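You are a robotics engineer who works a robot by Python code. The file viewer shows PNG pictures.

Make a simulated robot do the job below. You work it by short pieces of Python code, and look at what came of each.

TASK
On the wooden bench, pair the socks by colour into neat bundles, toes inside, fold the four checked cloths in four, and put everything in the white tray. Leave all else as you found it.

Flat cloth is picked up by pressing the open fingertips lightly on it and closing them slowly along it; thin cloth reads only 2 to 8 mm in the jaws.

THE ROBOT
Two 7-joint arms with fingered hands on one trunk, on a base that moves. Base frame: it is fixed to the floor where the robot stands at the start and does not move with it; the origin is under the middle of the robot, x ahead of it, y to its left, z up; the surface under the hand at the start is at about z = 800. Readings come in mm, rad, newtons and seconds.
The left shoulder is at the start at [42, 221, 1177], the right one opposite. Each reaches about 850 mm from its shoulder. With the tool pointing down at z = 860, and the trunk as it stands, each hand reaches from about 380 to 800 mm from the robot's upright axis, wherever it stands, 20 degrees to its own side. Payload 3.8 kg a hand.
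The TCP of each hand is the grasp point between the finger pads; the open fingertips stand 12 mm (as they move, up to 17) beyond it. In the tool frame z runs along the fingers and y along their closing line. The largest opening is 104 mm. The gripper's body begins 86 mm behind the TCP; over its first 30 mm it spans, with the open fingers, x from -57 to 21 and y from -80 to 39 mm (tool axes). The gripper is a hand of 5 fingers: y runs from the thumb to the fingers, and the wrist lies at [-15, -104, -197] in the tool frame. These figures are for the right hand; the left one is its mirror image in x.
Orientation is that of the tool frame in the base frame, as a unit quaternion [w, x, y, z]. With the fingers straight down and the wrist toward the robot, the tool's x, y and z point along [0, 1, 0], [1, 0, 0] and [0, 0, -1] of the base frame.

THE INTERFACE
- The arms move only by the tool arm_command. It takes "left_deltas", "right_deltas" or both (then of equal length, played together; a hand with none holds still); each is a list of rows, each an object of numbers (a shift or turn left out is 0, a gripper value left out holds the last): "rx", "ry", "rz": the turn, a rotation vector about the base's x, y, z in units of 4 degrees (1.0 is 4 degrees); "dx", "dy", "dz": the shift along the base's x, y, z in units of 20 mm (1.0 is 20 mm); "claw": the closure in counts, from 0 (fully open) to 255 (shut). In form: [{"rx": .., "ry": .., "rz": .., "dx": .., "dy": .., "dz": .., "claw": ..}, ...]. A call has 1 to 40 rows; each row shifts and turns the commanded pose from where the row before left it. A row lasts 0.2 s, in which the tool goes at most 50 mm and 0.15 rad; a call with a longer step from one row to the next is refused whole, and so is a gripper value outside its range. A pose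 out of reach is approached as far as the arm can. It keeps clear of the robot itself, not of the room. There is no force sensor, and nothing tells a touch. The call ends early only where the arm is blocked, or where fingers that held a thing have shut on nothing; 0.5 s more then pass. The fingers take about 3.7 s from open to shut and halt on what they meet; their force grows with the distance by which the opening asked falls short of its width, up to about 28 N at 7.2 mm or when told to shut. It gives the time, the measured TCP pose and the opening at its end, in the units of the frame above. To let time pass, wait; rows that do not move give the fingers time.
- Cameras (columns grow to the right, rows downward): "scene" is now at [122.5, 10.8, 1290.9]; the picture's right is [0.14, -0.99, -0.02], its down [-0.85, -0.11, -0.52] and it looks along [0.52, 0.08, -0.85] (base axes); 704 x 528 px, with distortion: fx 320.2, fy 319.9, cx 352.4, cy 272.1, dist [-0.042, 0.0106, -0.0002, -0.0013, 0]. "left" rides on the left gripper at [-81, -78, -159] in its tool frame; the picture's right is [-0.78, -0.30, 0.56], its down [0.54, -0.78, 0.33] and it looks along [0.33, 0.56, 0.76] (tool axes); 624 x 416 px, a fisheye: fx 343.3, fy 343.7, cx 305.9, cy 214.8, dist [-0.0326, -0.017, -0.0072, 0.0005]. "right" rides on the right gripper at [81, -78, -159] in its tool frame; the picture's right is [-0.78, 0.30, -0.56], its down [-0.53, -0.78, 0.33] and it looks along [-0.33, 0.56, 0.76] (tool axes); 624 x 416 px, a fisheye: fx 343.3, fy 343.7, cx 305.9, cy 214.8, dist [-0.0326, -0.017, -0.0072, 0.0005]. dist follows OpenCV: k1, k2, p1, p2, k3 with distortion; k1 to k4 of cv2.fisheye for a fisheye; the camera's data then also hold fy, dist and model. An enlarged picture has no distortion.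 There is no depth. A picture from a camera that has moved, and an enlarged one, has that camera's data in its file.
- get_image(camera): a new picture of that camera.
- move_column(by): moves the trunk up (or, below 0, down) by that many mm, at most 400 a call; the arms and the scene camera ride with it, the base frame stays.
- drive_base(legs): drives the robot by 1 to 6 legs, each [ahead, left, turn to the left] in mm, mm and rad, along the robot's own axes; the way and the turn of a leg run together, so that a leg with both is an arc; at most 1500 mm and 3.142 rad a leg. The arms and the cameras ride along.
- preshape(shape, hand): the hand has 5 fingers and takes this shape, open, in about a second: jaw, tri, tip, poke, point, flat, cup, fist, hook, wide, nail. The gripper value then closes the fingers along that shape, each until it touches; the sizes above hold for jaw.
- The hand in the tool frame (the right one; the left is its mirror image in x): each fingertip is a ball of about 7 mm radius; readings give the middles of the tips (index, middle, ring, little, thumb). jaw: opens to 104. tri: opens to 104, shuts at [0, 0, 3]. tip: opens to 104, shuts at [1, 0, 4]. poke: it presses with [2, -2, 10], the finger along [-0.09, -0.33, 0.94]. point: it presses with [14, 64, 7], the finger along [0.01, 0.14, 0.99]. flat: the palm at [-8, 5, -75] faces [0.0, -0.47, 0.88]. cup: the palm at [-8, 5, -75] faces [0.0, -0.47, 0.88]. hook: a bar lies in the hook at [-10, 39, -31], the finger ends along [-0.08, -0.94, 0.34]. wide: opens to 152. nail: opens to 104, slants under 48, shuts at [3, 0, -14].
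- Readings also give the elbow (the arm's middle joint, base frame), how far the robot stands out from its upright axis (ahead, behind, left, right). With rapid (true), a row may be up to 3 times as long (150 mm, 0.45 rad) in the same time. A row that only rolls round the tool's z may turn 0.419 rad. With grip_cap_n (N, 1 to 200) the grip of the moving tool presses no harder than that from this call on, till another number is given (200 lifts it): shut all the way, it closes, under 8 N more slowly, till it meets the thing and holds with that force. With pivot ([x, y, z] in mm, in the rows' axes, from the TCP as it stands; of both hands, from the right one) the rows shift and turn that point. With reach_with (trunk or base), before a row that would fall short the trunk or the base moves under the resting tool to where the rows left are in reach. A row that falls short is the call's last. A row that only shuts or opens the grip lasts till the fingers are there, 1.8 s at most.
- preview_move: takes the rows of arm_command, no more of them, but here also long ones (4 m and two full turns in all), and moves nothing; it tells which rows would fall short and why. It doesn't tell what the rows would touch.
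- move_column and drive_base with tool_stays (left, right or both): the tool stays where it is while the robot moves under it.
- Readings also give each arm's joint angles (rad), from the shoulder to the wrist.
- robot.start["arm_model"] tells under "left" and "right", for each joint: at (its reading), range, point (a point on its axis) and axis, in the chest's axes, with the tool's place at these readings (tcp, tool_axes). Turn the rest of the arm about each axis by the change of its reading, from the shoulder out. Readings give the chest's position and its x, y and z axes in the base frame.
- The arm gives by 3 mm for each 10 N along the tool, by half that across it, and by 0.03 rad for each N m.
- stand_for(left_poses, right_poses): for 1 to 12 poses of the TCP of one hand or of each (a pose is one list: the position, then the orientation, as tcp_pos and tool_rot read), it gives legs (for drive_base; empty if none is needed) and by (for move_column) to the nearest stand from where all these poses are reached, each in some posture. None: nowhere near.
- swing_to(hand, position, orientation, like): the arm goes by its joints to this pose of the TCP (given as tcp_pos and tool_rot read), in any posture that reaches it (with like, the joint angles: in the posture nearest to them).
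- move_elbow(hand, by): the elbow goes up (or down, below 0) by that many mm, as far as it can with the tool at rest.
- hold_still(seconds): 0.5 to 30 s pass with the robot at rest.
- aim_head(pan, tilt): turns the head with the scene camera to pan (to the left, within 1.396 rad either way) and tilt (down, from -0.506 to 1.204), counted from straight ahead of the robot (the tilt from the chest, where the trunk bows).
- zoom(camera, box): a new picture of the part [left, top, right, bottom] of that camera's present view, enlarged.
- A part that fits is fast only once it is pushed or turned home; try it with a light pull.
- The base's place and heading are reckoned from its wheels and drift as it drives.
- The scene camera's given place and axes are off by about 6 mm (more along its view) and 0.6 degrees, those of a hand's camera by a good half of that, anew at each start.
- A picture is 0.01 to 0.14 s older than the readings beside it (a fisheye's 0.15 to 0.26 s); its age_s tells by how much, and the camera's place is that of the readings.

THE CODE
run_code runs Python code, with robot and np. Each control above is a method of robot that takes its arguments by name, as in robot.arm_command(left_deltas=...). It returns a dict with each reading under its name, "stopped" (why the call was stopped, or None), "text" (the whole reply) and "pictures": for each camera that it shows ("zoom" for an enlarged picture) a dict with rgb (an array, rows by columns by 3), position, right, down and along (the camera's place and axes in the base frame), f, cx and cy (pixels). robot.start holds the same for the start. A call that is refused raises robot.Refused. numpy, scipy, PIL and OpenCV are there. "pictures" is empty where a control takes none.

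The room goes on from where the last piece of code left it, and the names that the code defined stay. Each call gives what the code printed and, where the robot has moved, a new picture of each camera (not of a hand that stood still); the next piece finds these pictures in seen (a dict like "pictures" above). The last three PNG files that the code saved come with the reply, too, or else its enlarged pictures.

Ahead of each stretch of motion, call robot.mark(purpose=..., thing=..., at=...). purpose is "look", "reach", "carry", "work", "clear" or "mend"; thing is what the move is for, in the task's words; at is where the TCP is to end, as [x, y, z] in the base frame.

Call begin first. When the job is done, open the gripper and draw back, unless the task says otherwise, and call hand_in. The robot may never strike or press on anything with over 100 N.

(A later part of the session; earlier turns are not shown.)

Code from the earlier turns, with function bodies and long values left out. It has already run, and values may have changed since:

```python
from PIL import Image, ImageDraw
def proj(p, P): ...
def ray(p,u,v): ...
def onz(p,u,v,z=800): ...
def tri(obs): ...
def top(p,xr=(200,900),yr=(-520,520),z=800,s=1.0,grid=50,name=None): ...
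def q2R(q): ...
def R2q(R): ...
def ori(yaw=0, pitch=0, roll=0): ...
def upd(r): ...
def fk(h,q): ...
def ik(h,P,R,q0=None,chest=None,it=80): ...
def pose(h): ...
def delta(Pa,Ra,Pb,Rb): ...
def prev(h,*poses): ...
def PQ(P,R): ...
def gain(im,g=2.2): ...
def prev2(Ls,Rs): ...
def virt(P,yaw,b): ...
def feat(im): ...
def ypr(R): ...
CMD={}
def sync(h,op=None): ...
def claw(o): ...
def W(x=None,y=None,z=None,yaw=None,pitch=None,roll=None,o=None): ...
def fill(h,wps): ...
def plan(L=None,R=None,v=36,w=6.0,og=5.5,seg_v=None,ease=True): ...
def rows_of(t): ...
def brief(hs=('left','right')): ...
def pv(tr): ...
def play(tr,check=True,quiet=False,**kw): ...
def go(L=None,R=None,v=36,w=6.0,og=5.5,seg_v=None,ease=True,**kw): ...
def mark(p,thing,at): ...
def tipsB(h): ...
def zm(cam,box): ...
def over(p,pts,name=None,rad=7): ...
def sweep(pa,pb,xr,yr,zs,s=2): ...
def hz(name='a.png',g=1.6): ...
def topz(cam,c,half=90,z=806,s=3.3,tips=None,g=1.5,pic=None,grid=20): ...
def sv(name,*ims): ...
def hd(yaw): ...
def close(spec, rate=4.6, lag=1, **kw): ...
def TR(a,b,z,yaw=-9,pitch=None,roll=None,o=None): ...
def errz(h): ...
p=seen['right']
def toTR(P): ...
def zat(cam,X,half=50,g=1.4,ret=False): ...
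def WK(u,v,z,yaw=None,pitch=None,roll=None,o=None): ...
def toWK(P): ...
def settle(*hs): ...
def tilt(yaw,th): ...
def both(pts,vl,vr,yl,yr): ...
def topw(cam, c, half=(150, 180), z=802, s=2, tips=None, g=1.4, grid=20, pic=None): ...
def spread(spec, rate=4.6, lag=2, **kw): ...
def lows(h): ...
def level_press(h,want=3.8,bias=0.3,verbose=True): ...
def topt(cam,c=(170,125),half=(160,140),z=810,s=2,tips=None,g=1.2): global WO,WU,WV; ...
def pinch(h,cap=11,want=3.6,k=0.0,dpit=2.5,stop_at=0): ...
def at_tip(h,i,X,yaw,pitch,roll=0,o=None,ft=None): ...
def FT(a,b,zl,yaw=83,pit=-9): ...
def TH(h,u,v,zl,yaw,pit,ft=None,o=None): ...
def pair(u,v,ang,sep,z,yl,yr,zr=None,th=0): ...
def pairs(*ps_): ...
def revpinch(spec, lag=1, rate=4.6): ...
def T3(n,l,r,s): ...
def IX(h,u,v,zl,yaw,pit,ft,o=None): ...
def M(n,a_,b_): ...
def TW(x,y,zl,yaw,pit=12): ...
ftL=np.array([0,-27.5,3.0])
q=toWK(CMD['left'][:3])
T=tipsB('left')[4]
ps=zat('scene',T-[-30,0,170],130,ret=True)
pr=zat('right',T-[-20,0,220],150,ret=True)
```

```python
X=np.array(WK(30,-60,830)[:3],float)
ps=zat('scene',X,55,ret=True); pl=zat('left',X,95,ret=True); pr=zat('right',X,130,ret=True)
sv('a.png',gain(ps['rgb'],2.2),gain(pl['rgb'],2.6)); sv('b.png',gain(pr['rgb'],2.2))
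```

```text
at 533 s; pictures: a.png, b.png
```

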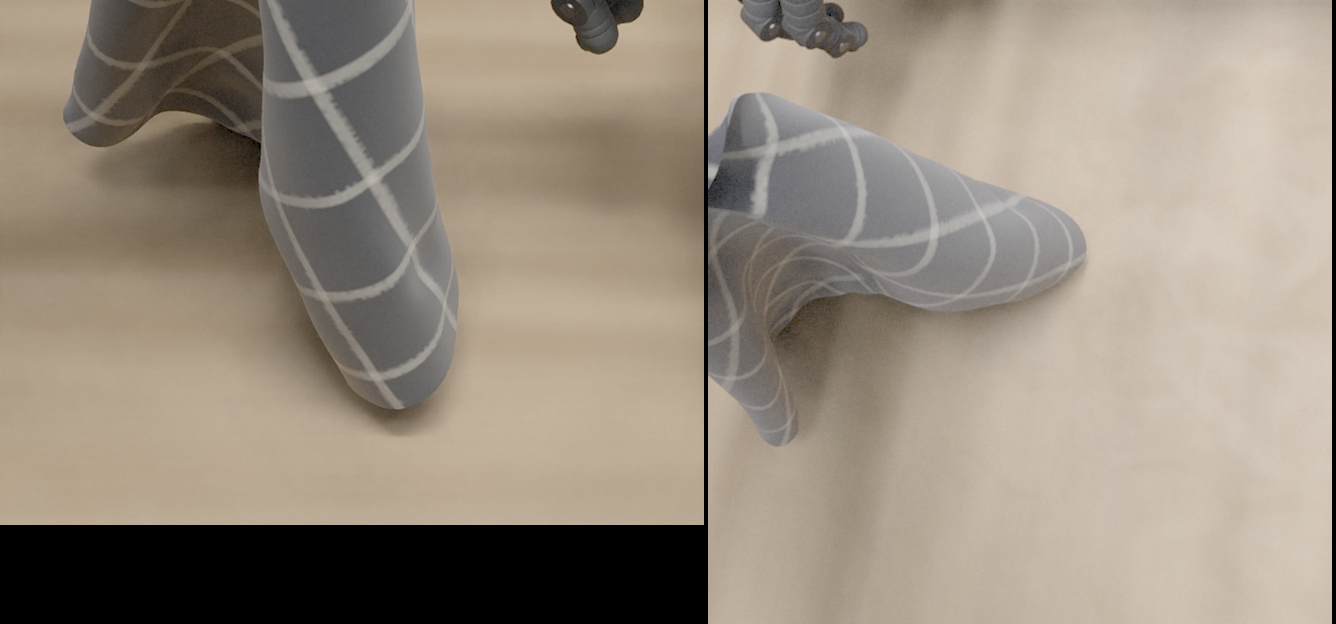

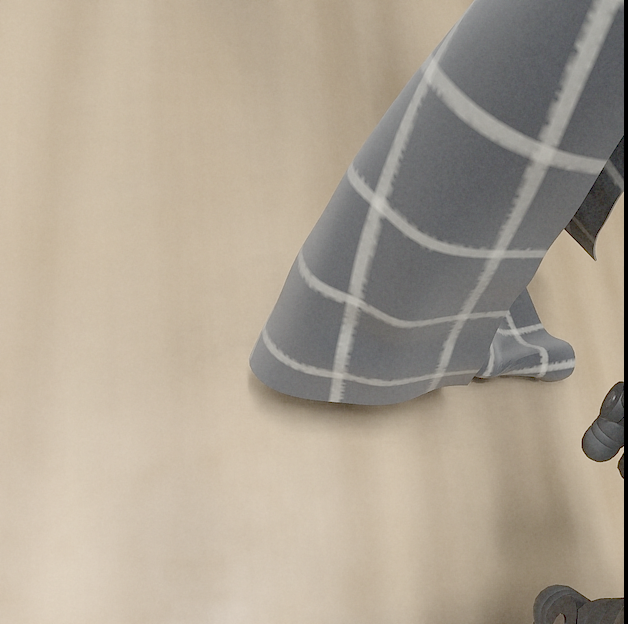

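```python
L=[WK(110,-38,1105,-75),WK(185,-40,1100,-92)]
print(pv(plan(L,None,22)))
go(L=L,v=22)
X=np.array(WK(170,-60,835)[:3],float)
ps=zat('scene',X,60,ret=True); pl=zat('left',X,110,ret=True); pr=zat('right',X,130,ret=True)
sv('a.png',gain(ps['rgb'],2.2),gain(pl['rgb'],2.6)); sv('b.png',gain(pr['rgb'],2.2),topw('left',(170,-60),half=(130,130),z=835,s=2.4,g=2.4))
```

```text
every row is in reach
t 534.7 rows 8 wall 7.4
left tcp [ 651.7  -66.4 1100.8] ypr [-92.    2.3   0.3] err [-0.7 -0.4  0.8] w 7.0 elb [ 420.  235. 1191.] q [ 1.7   0.4  -1.19  1.03  1.88 -1.44 -0.81]
    tips y [ 8.8  9.6  5.1 -5.5] z [3.9 2.7 0.3 0.9] low [1090.2 1091.5 1093.8 1092.7]
at 536 s; pictures: scene, left, a.png, b.png
```

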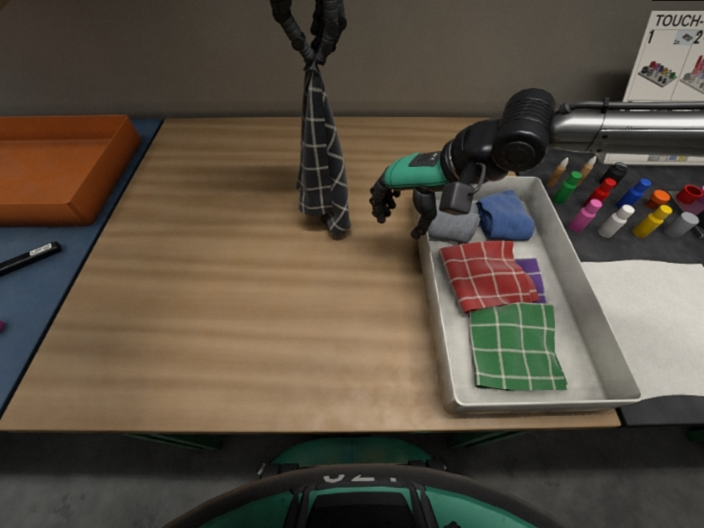

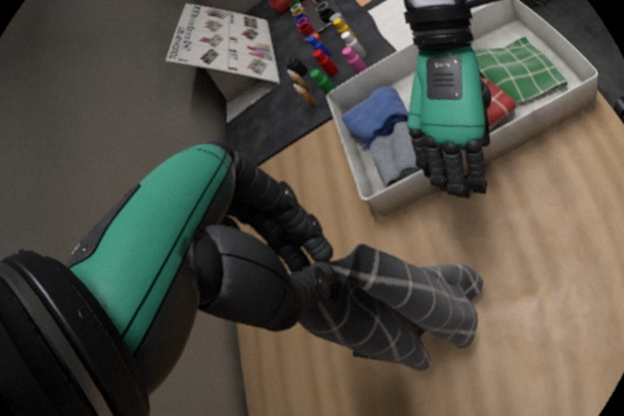

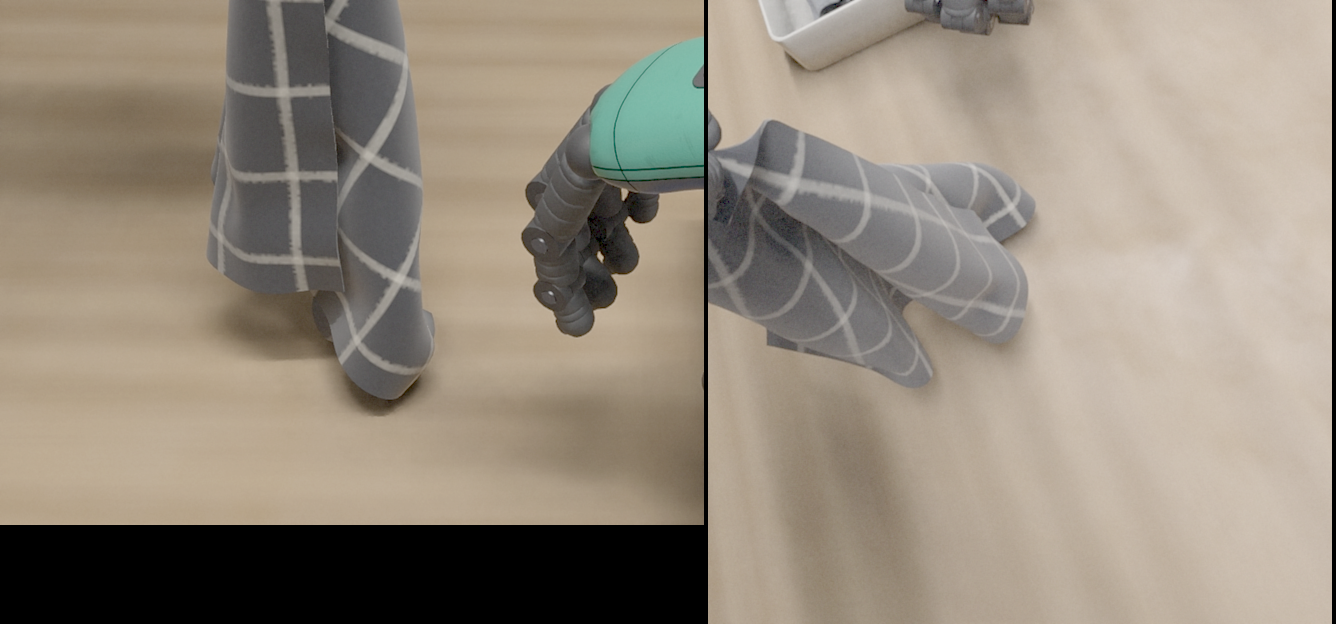

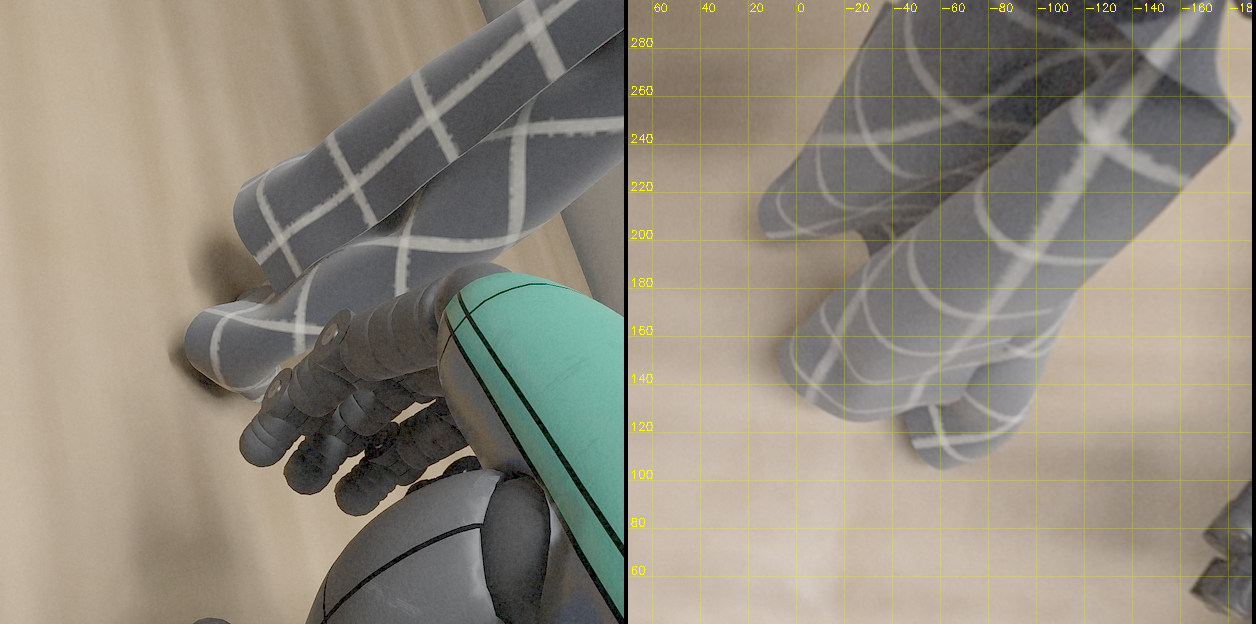

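```python
L=[WK(155,-5,1062,-88),WK(95,58,998,-84),WK(35,122,938,-80),WK(-22,188,888,-76)]
print(pv(plan(L,None,22)))
go(L=L,v=22)
sv('a.png',topw('scene',(100,50),half=(170,200),z=803,s=2.1,g=2.0))
sv('b.png',zat('left',np.array(WK(90,20,810)[:3],float),120,2.4),zat('right',np.array(WK(100,0,810)[:3],float),110,2.2))
```

```text
every row is in reach
t 542.3 rows 19 wall 14.7
left tcp [479.3 189.3 889.1] ypr [-76.    2.2   0.2] err [-0.7  0.1  1.1] w 7.0 elb [ 199.  473. 1169.] q [ 1.11  1.58 -1.29  2.08  1.98 -0.83 -0.94]
    tips y [ 8.8  9.6  5.1 -5.5] z [3.9 2.7 0.3 0.9] low [878.5 879.8 882.1 881. ]
at 543 s; pictures: scene, left, a.png, b.png
```

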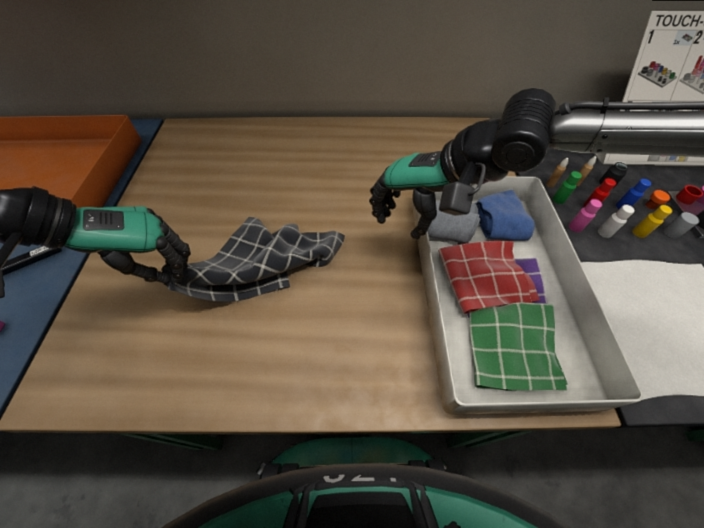

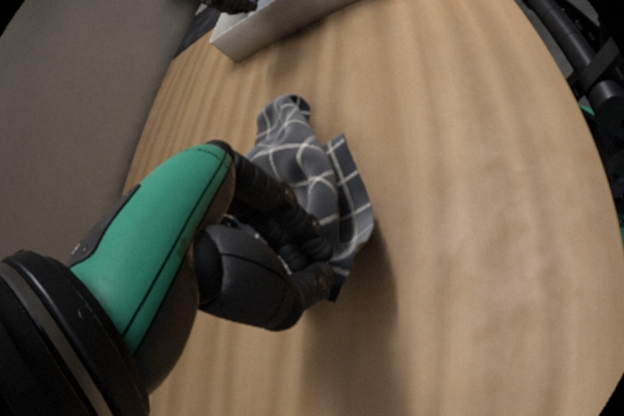

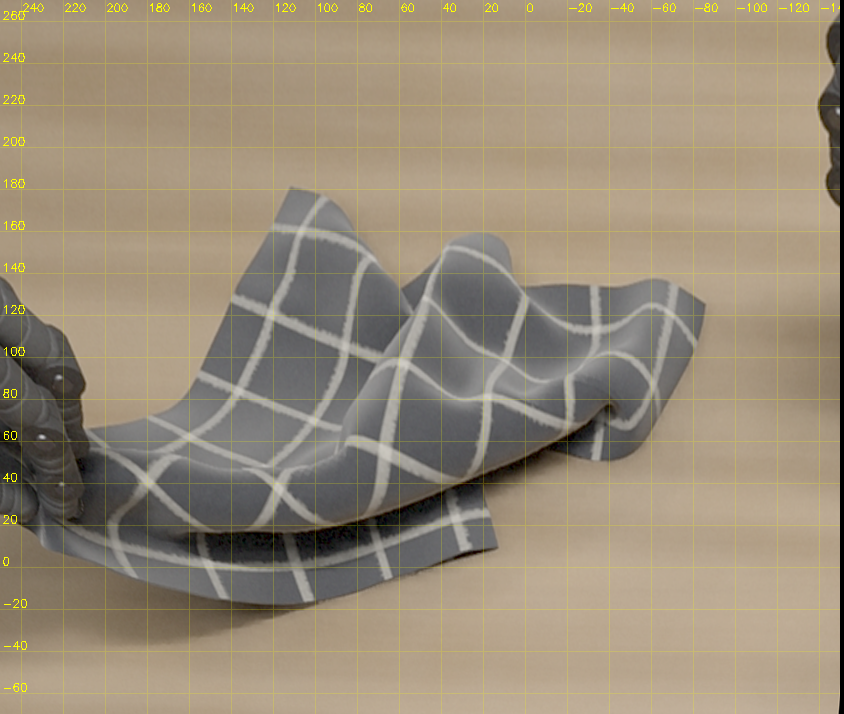

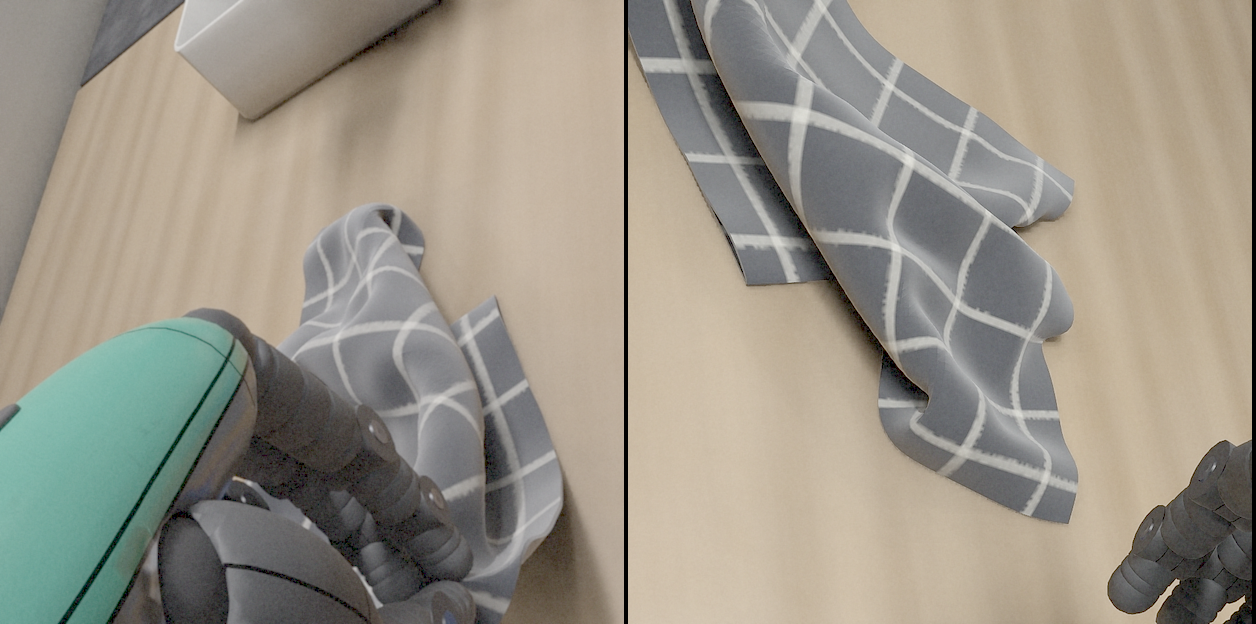

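```python
mark('reach','grey checked cloth',WK(5,50,835))
ftR=np.array([0,-27.5,3.1])
R=[WK(0,-70,890,72,1,0,42),TH('right',-3,18,835,94,1,ftR,40)]
print(pv(plan(None,R,28)))
go(R=R,v=28)
X=np.array(WK(15,45,810)[:3],float)
pr=zat('right',X,100,ret=True); pl=zat('left',X,70,ret=True)
sv('a.png',topw('right',(20,50),half=(60,70),z=805,s=4.5,tips=tipsB('right'),g=2.2),gain(pr['rgb'],2.2))
sv('b.png',gain(pl['rgb'],2.6))
```

```text
every row is in reach
t 545.1 rows 10 wall 7.2
right tcp [473.3  46.7 845.9] ypr [94.1  0.8 -0.1] err [0.6 1.1 0.3] w 41.3 elb [ 345. -338. 1132.] q [ 1.55  0.26 -1.8   1.54  1.87 -0.74 -0.71]
    tips y [ 26.9  28.   28.3 -27.9] z [ 3.9  3.5 -0.8  3.6] low [835.4 835.8 840.2 834.9]
at 545 s; pictures: scene, right, a.png, b.png
```

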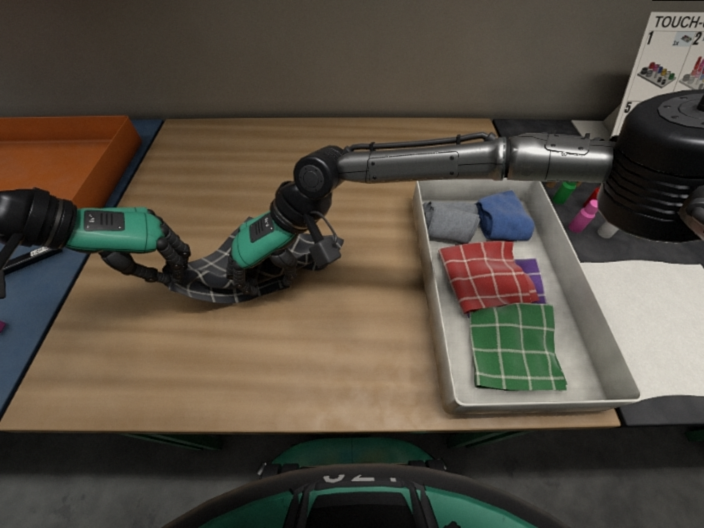

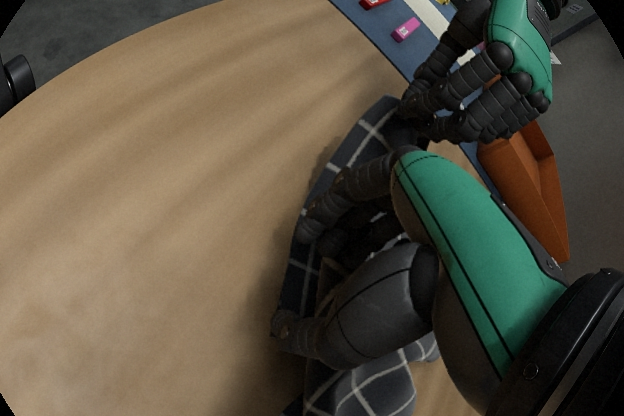

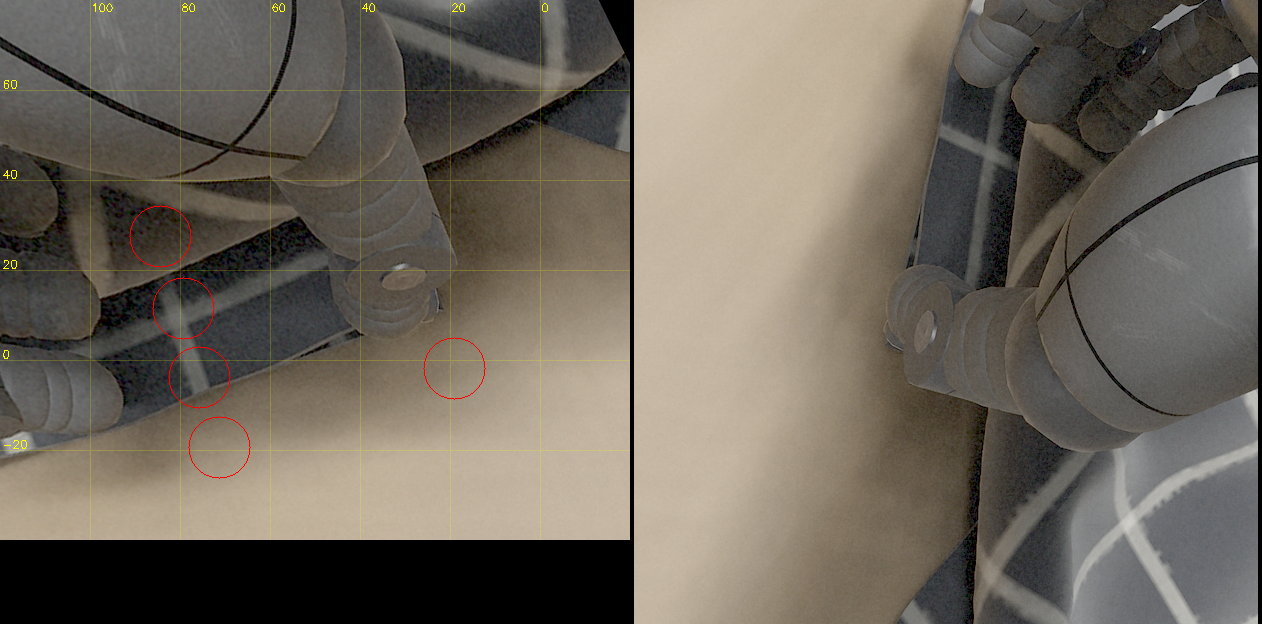

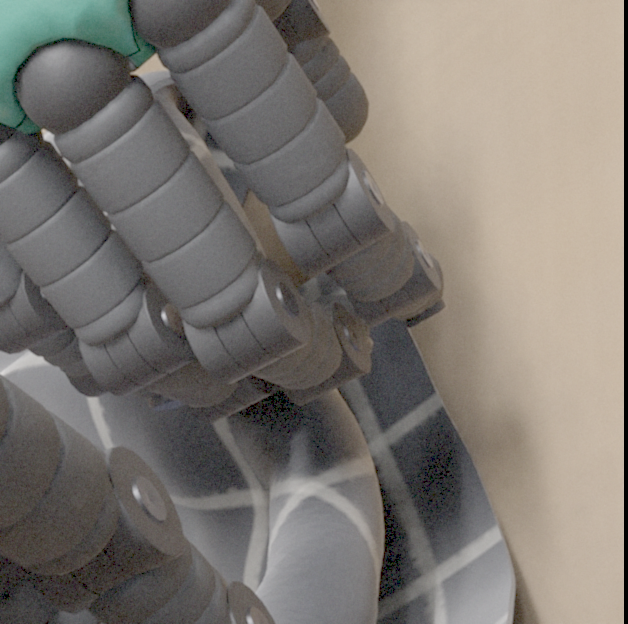

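```python
go(R=[TH('right',-10,30,828,93,1,ftR),TH('right',-10,32,813,93,1,ftR),TH('right',22,33,811,92,1,ftR)],v=10)
X=np.array(WK(20,50,810)[:3],float)
sv('a.png',topw('right',(30,55),half=(60,70),z=805,s=4.5,tips=tipsB('right'),g=2.4),zat('right',X,110,2.4))
sv('b.png',zat('scene',X,36,2.4),zat('left',X,70,2.6))
```

```text
t 547.1 rows 8 wall 6.6
right tcp [501.6  57.3 821.8] ypr [92.2  1.4 -0.1] err [1.1 0.4 0.2] w 41.3 elb [ 346. -315. 1109.] q [ 1.47  0.18 -1.77  1.36  1.87 -0.76 -0.78]
    tips y [ 26.9  28.   28.3 -27.9] z [ 3.9  3.5 -0.8  3.6] low [811.5 812.  816.3 810.5]
at 547 s; pictures: scene, right, a.png, b.png
```

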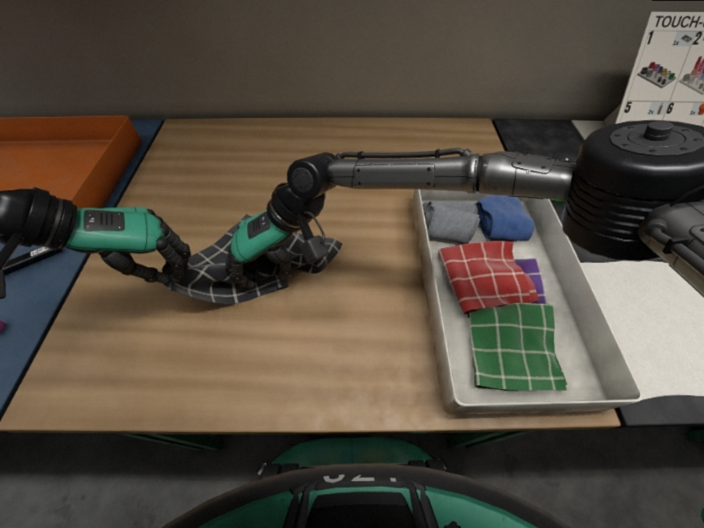

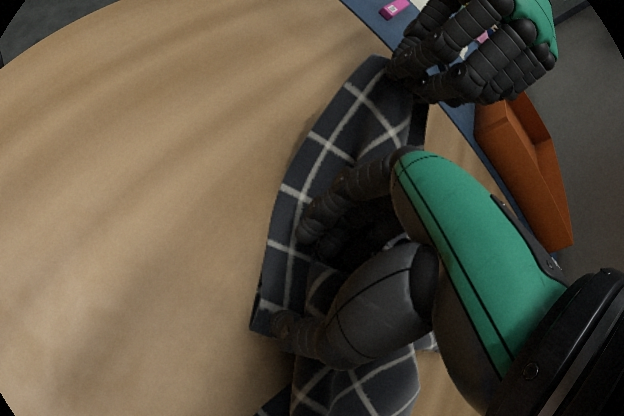

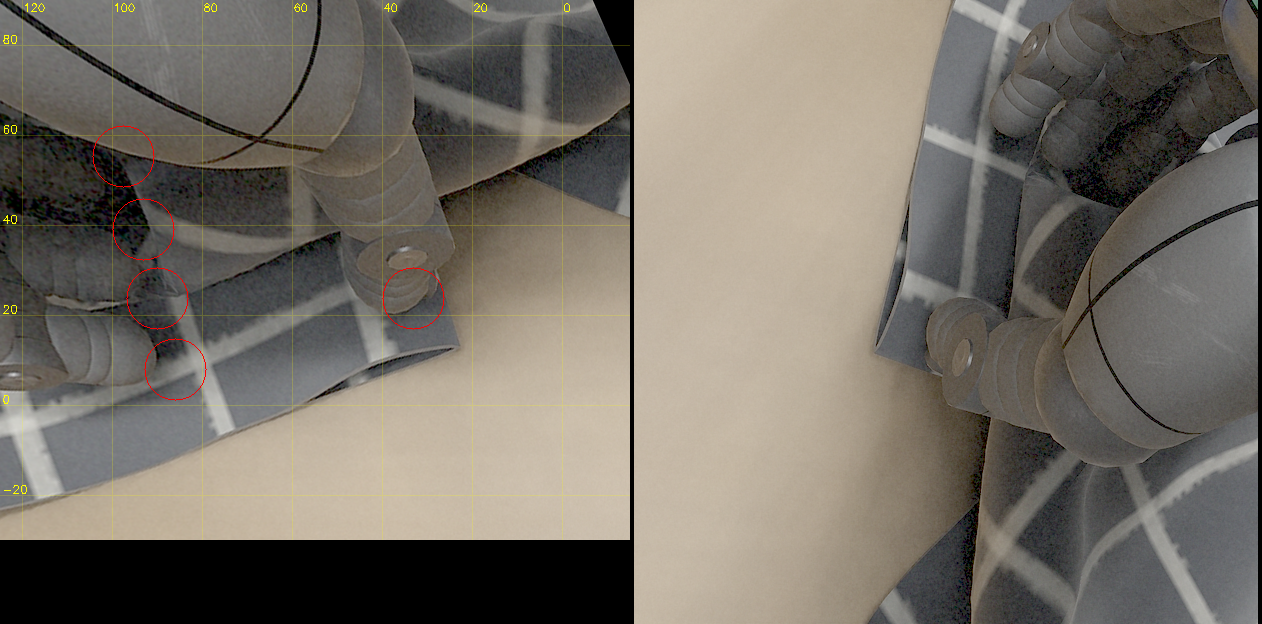

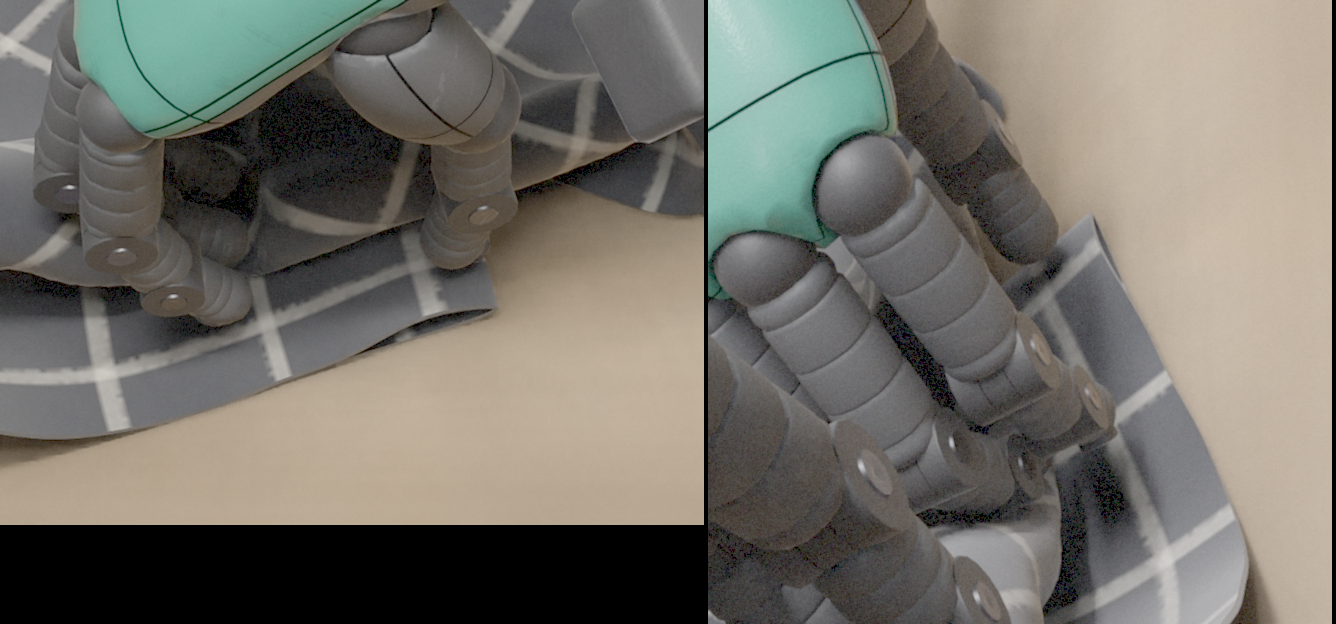

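```python
go(R=[TH('right',-5,28,830,92,1,ftR),TH('right',-15,-10,850,88,1,ftR)],v=18)
mark('work','grey checked cloth',WK(-25,235,955))
go(L=[WK(-25,195,930,-76),WK(-28,238,958,-76)],v=14)
X=np.array(WK(20,80,810)[:3],float)
sv('a.png',topw('right',(40,80),half=(90,100),z=805,s=3.2,tips=tipsB('right'),g=2.4),zat('right',X,110,2.4))
sv('b.png',zat('scene',X,55,2.2))
```

```text
t 548.8 rows 6 wall 4.5
right tcp [460.2  20.1 860.3] ypr [88.1  1.1 -0.1] err [ 0.5  0.4 -0.3] w 41.3 elb [ 334. -373. 1150.] q [ 1.61  0.39 -1.84  1.72  1.78 -0.67 -0.51]
    tips y [ 26.9  28.   28.3 -27.9] z [ 3.9  3.5 -0.8  3.6] low [849.9 850.4 854.7 849.1]
t 550.7 rows 8 wall 5.4
left tcp [480.8 239.4 959.1] ypr [-76.    2.2   0.1] err [-0.4 -0.2  1.1] w 7.0 elb [ 166.  478. 1193.] q [ 1.18  1.71 -1.18  2.04  2.16 -1.03 -1.04]
    tips y [ 8.8  9.6  5.1 -5.5] z [3.9 2.7 0.3 0.9] low [948.5 949.8 952.  951. ]
at 551 s; pictures: scene, right, left, a.png, b.png
```

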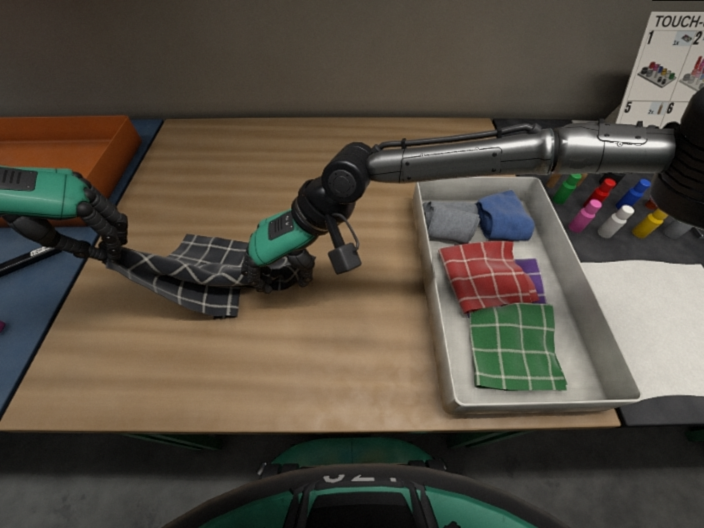

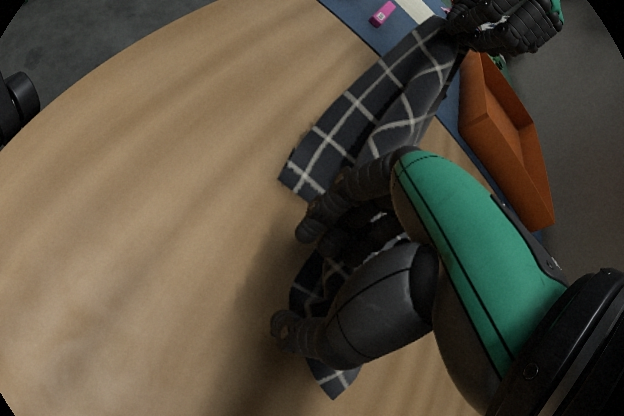

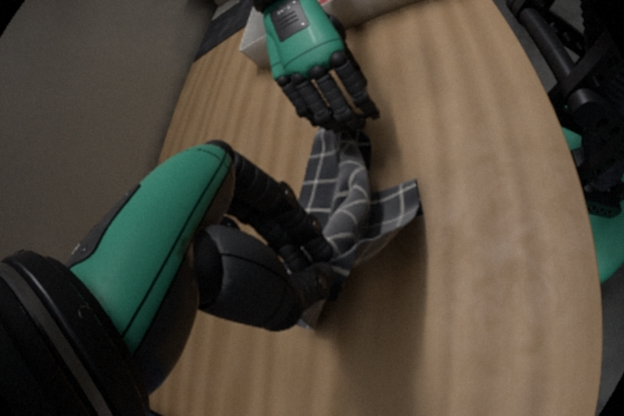

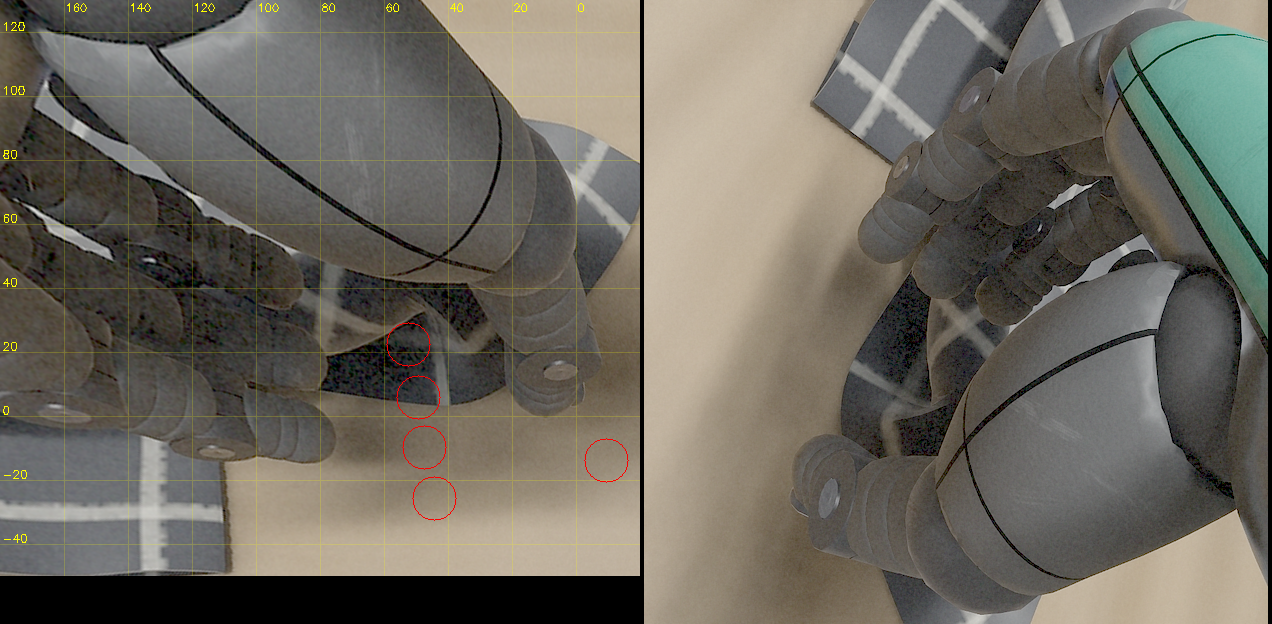

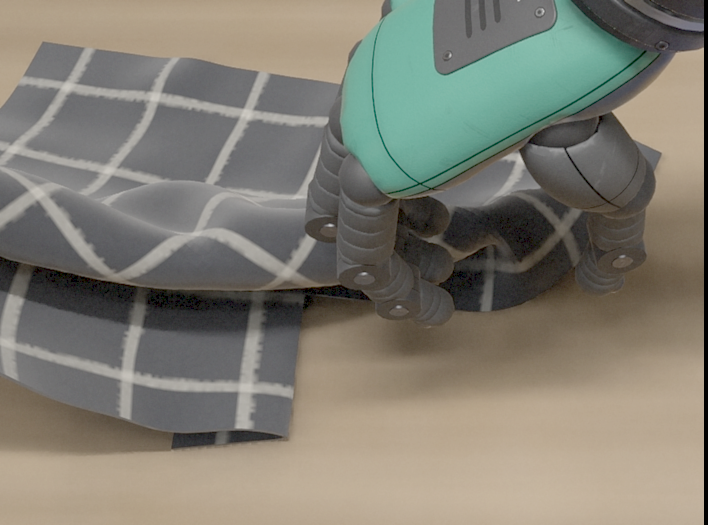

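```python
import inspect
for h in ('left','right'):
    print(h, np.round(CMD[h],1), toWK(*CMD[h][:2]) if True else '')
p=robot.get_image(camera='scene')
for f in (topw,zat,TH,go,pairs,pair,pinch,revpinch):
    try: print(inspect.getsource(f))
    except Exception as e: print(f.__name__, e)
from PIL import Image
Image.fromarray(p['pictures']['scene']['rgb']).save('s.png')
```

```text
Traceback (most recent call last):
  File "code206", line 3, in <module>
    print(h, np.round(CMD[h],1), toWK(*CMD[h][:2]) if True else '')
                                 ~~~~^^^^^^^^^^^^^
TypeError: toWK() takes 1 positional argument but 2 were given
at 551 s; pictures: none, as the robot has not moved
```

```python
import inspect
for h in ('left','right'):
    print(h, np.round(CMD[h],1), toWK(CMD[h][:3]))
p=robot.get_image(camera='scene')
from PIL import Image
Image.fromarray(p['pictures']['scene']['rgb']).resize((1408,1056),Image.LANCZOS).save('s.png')
```

```text
left [481.2 239.6 958.  -76.    2.    0.    0. ] [-28. 238.]
right [459.7  19.7 860.6  88.    1.    0.   40. ] [-18.   17.3]
at 551 s; pictures: s.png
```

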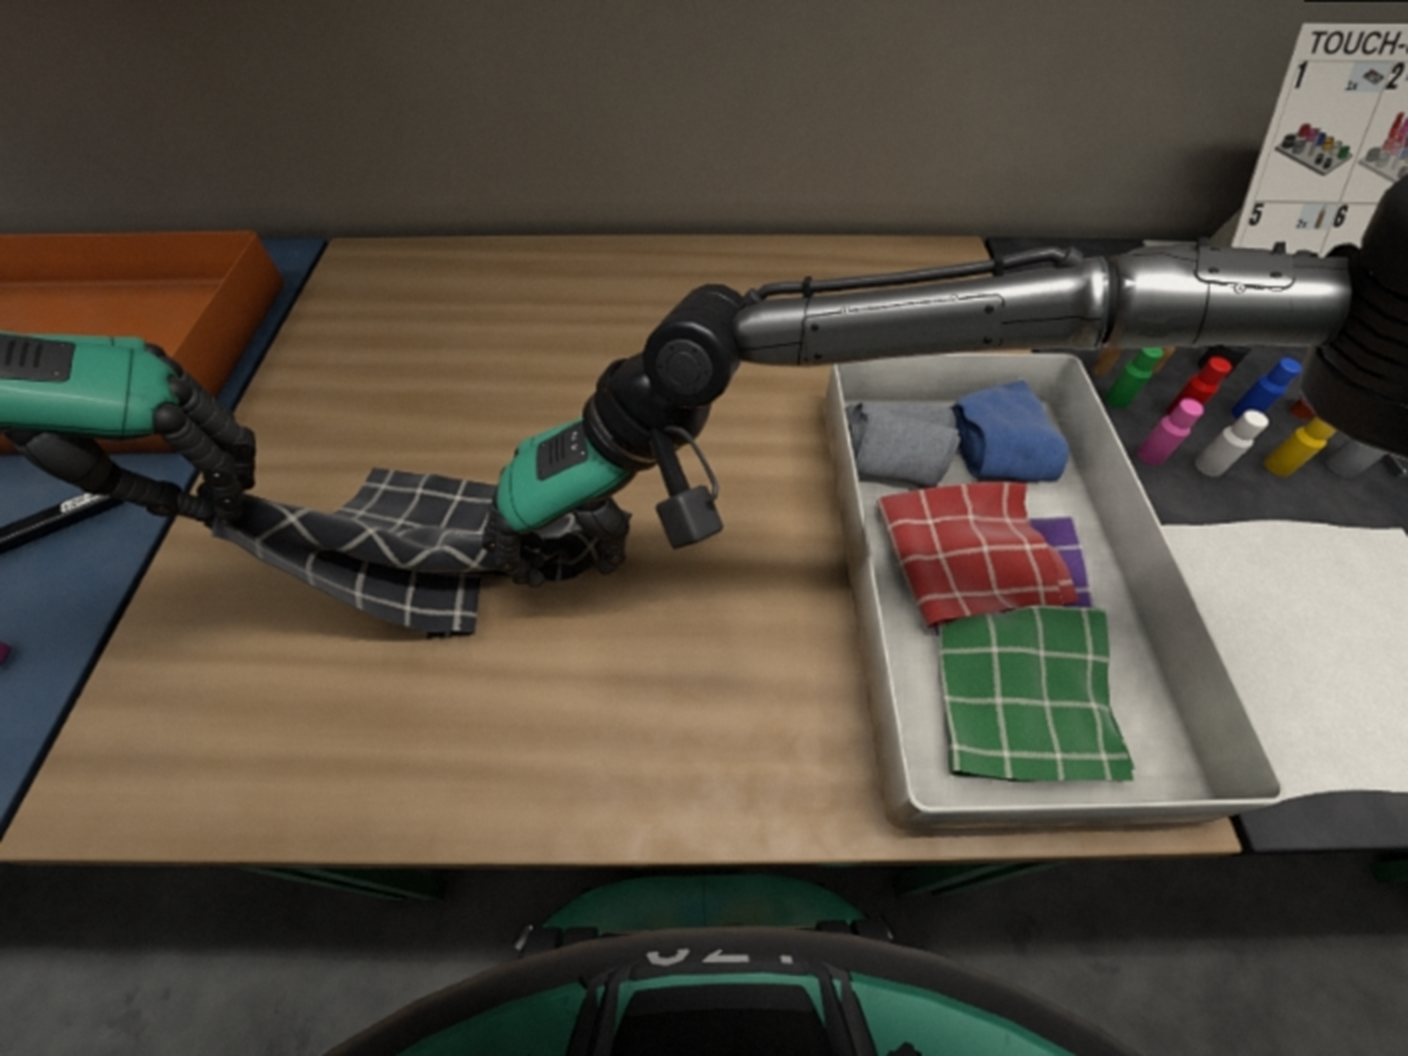

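```python
a=topw('scene',(40,110),half=(140,170),s=2.5,g=2.2)
b=topw('right',(0,110),half=(100,120),s=3,g=2.2)
sv('a.png',a,b)
l=robot.get_image(camera='left')['pictures']['left']; r=robot.get_image(camera='right')['pictures']['right']
sv('b.png',gain(l['rgb'],2.0),gain(r['rgb'],2.0))
c=zat('scene',np.array(WK(-30,130,820)[:3],float),half=60,g=2.2)
sv('c.png',c)
```

```text
at 551 s; pictures: a.png, b.png, c.png
```

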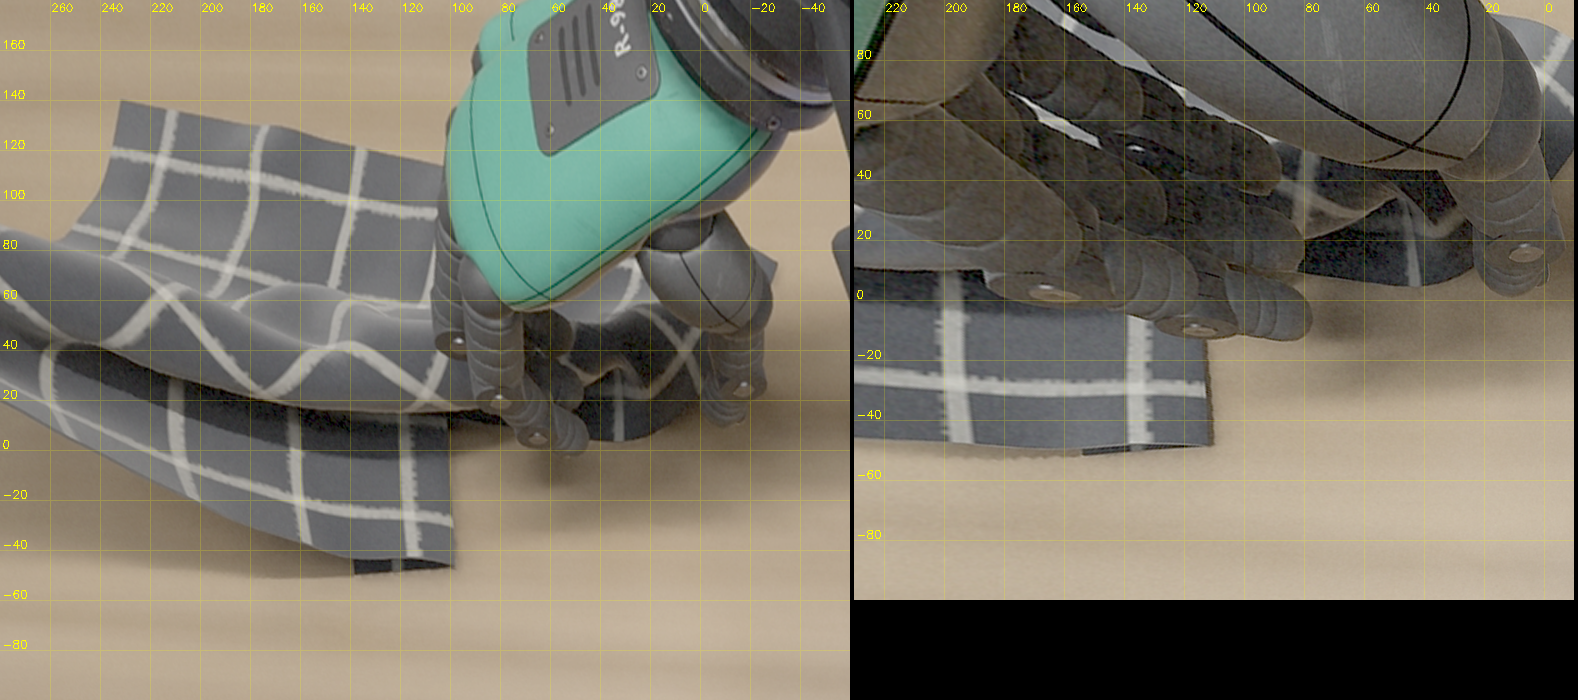

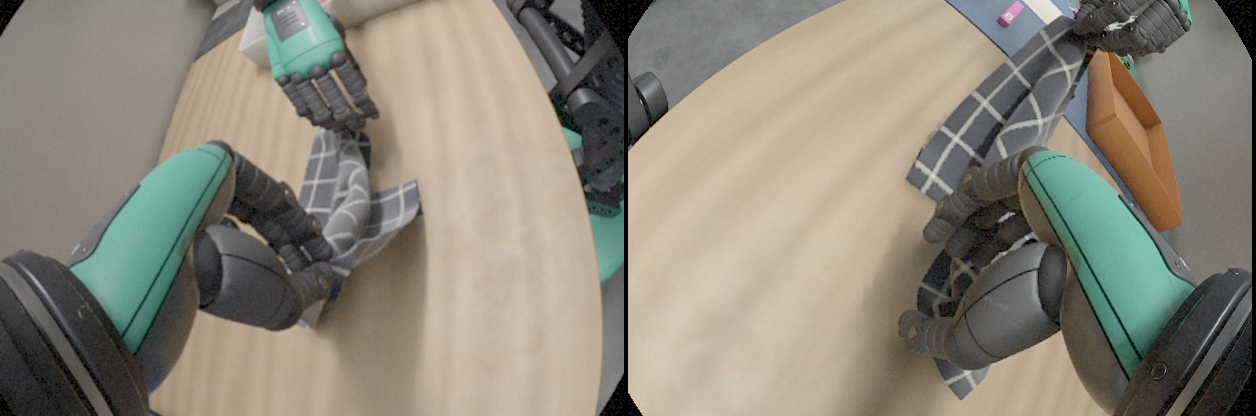

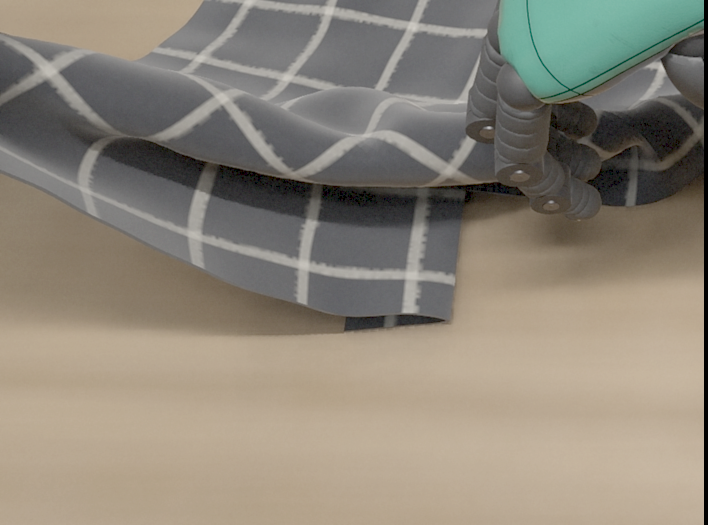

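```python
L=[WK(-34,200,1020),WK(-40,165,1068)]
R=[WK(-60,10,870)]
mark('mend','grey checked cloth, tucked-under corner',L[-1][:3])
r=go(L=L,R=R,v=24)
a=zat('scene',np.array(WK(-10,130,880)[:3],float),half=110,g=2.2)
b=zat('right',np.array(WK(-30,150,850)[:3],float),half=110,g=2.2)
sv('a.png',a,b)
```

```text
t 552.7 rows 7 wall 4.6
left tcp [ 458.7  168.6 1069.3] ypr [-76.    2.    0.1] err [-0.2 -0.4  1.3] w 7.0 elb [ 190.  474. 1188.] q [ 1.31  1.61 -0.93  2.18  2.12 -1.22 -0.61]
    tips y [ 8.8  9.6  5.1 -5.5] z [3.9 2.7 0.3 0.9] low [1058.7 1060.  1062.2 1061.2]
right tcp [418.3  18.5 870. ] ypr [88.1  1.1 -0.1] err [1.3 0.  0. ] w 41.3 elb [ 328. -387. 1168.] q [ 1.68  0.44 -1.9   1.9   1.67 -0.62 -0.33]
    tips y [ 26.9  28.   28.3 -27.9] z [ 3.9  3.5 -0.8  3.6] low [859.6 860.1 864.4 858.8]
at 553 s; pictures: scene, right, left, a.png
```

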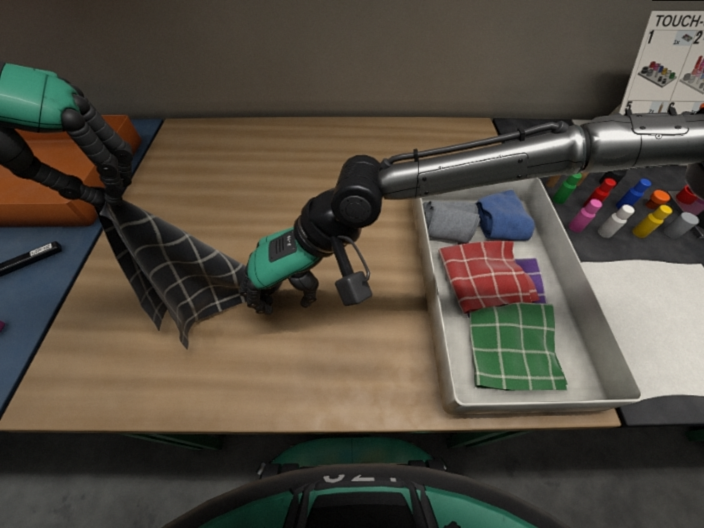

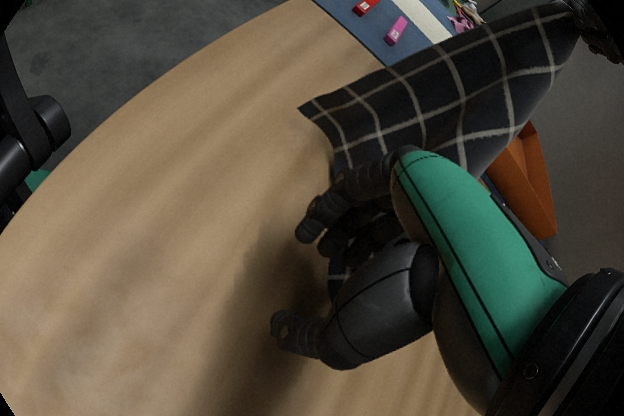

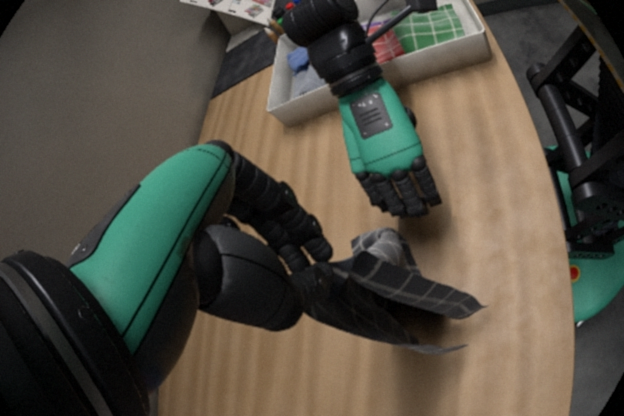

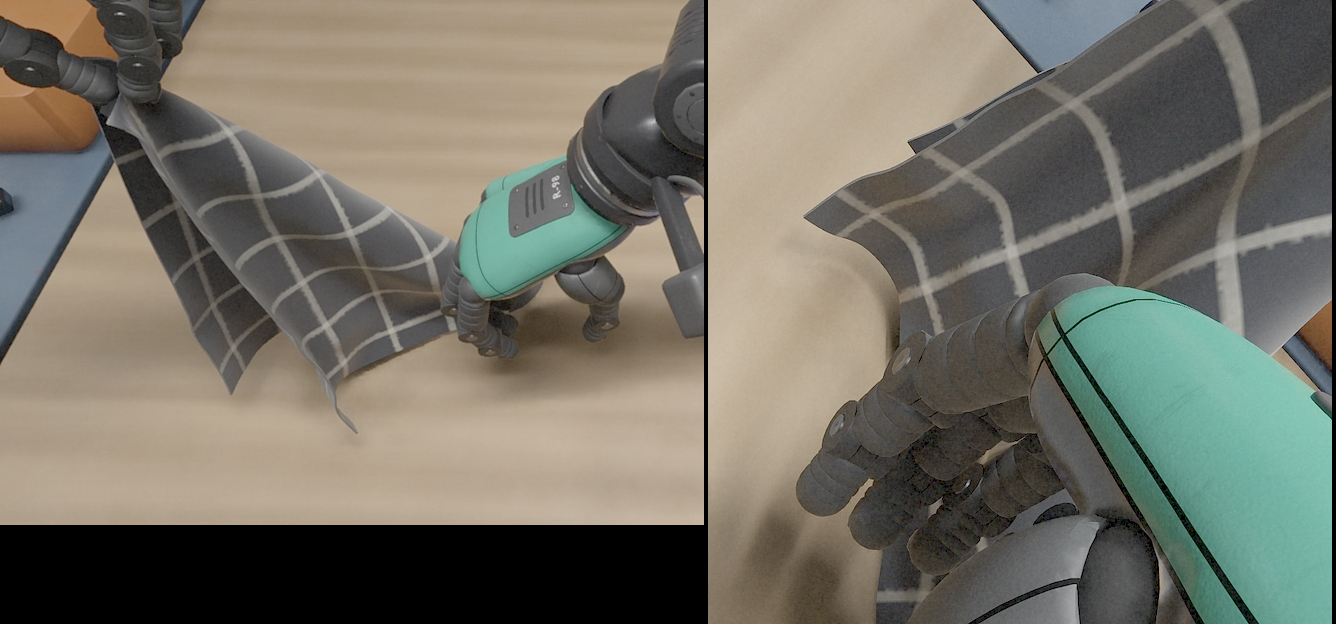

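```python
ps=zat('scene',np.array(WK(-30,130,830)[:3],float),half=70,ret=True)
pl=zat('left',np.array(WK(-30,130,830)[:3],float),half=90,ret=True)
pr=zat('right',np.array(WK(-40,130,840)[:3],float),half=90,ret=True)
sv('a.png',gain(ps['rgb'],2.2),gain(pl['rgb'],2.0),gain(pr['rgb'],2.2))
print([p['rgb'].shape for p in (ps,pl,pr)])
```

```text
[(525, 704, 3), (624, 624, 3), (624, 624, 3)]
at 556 s; pictures: a.png
```

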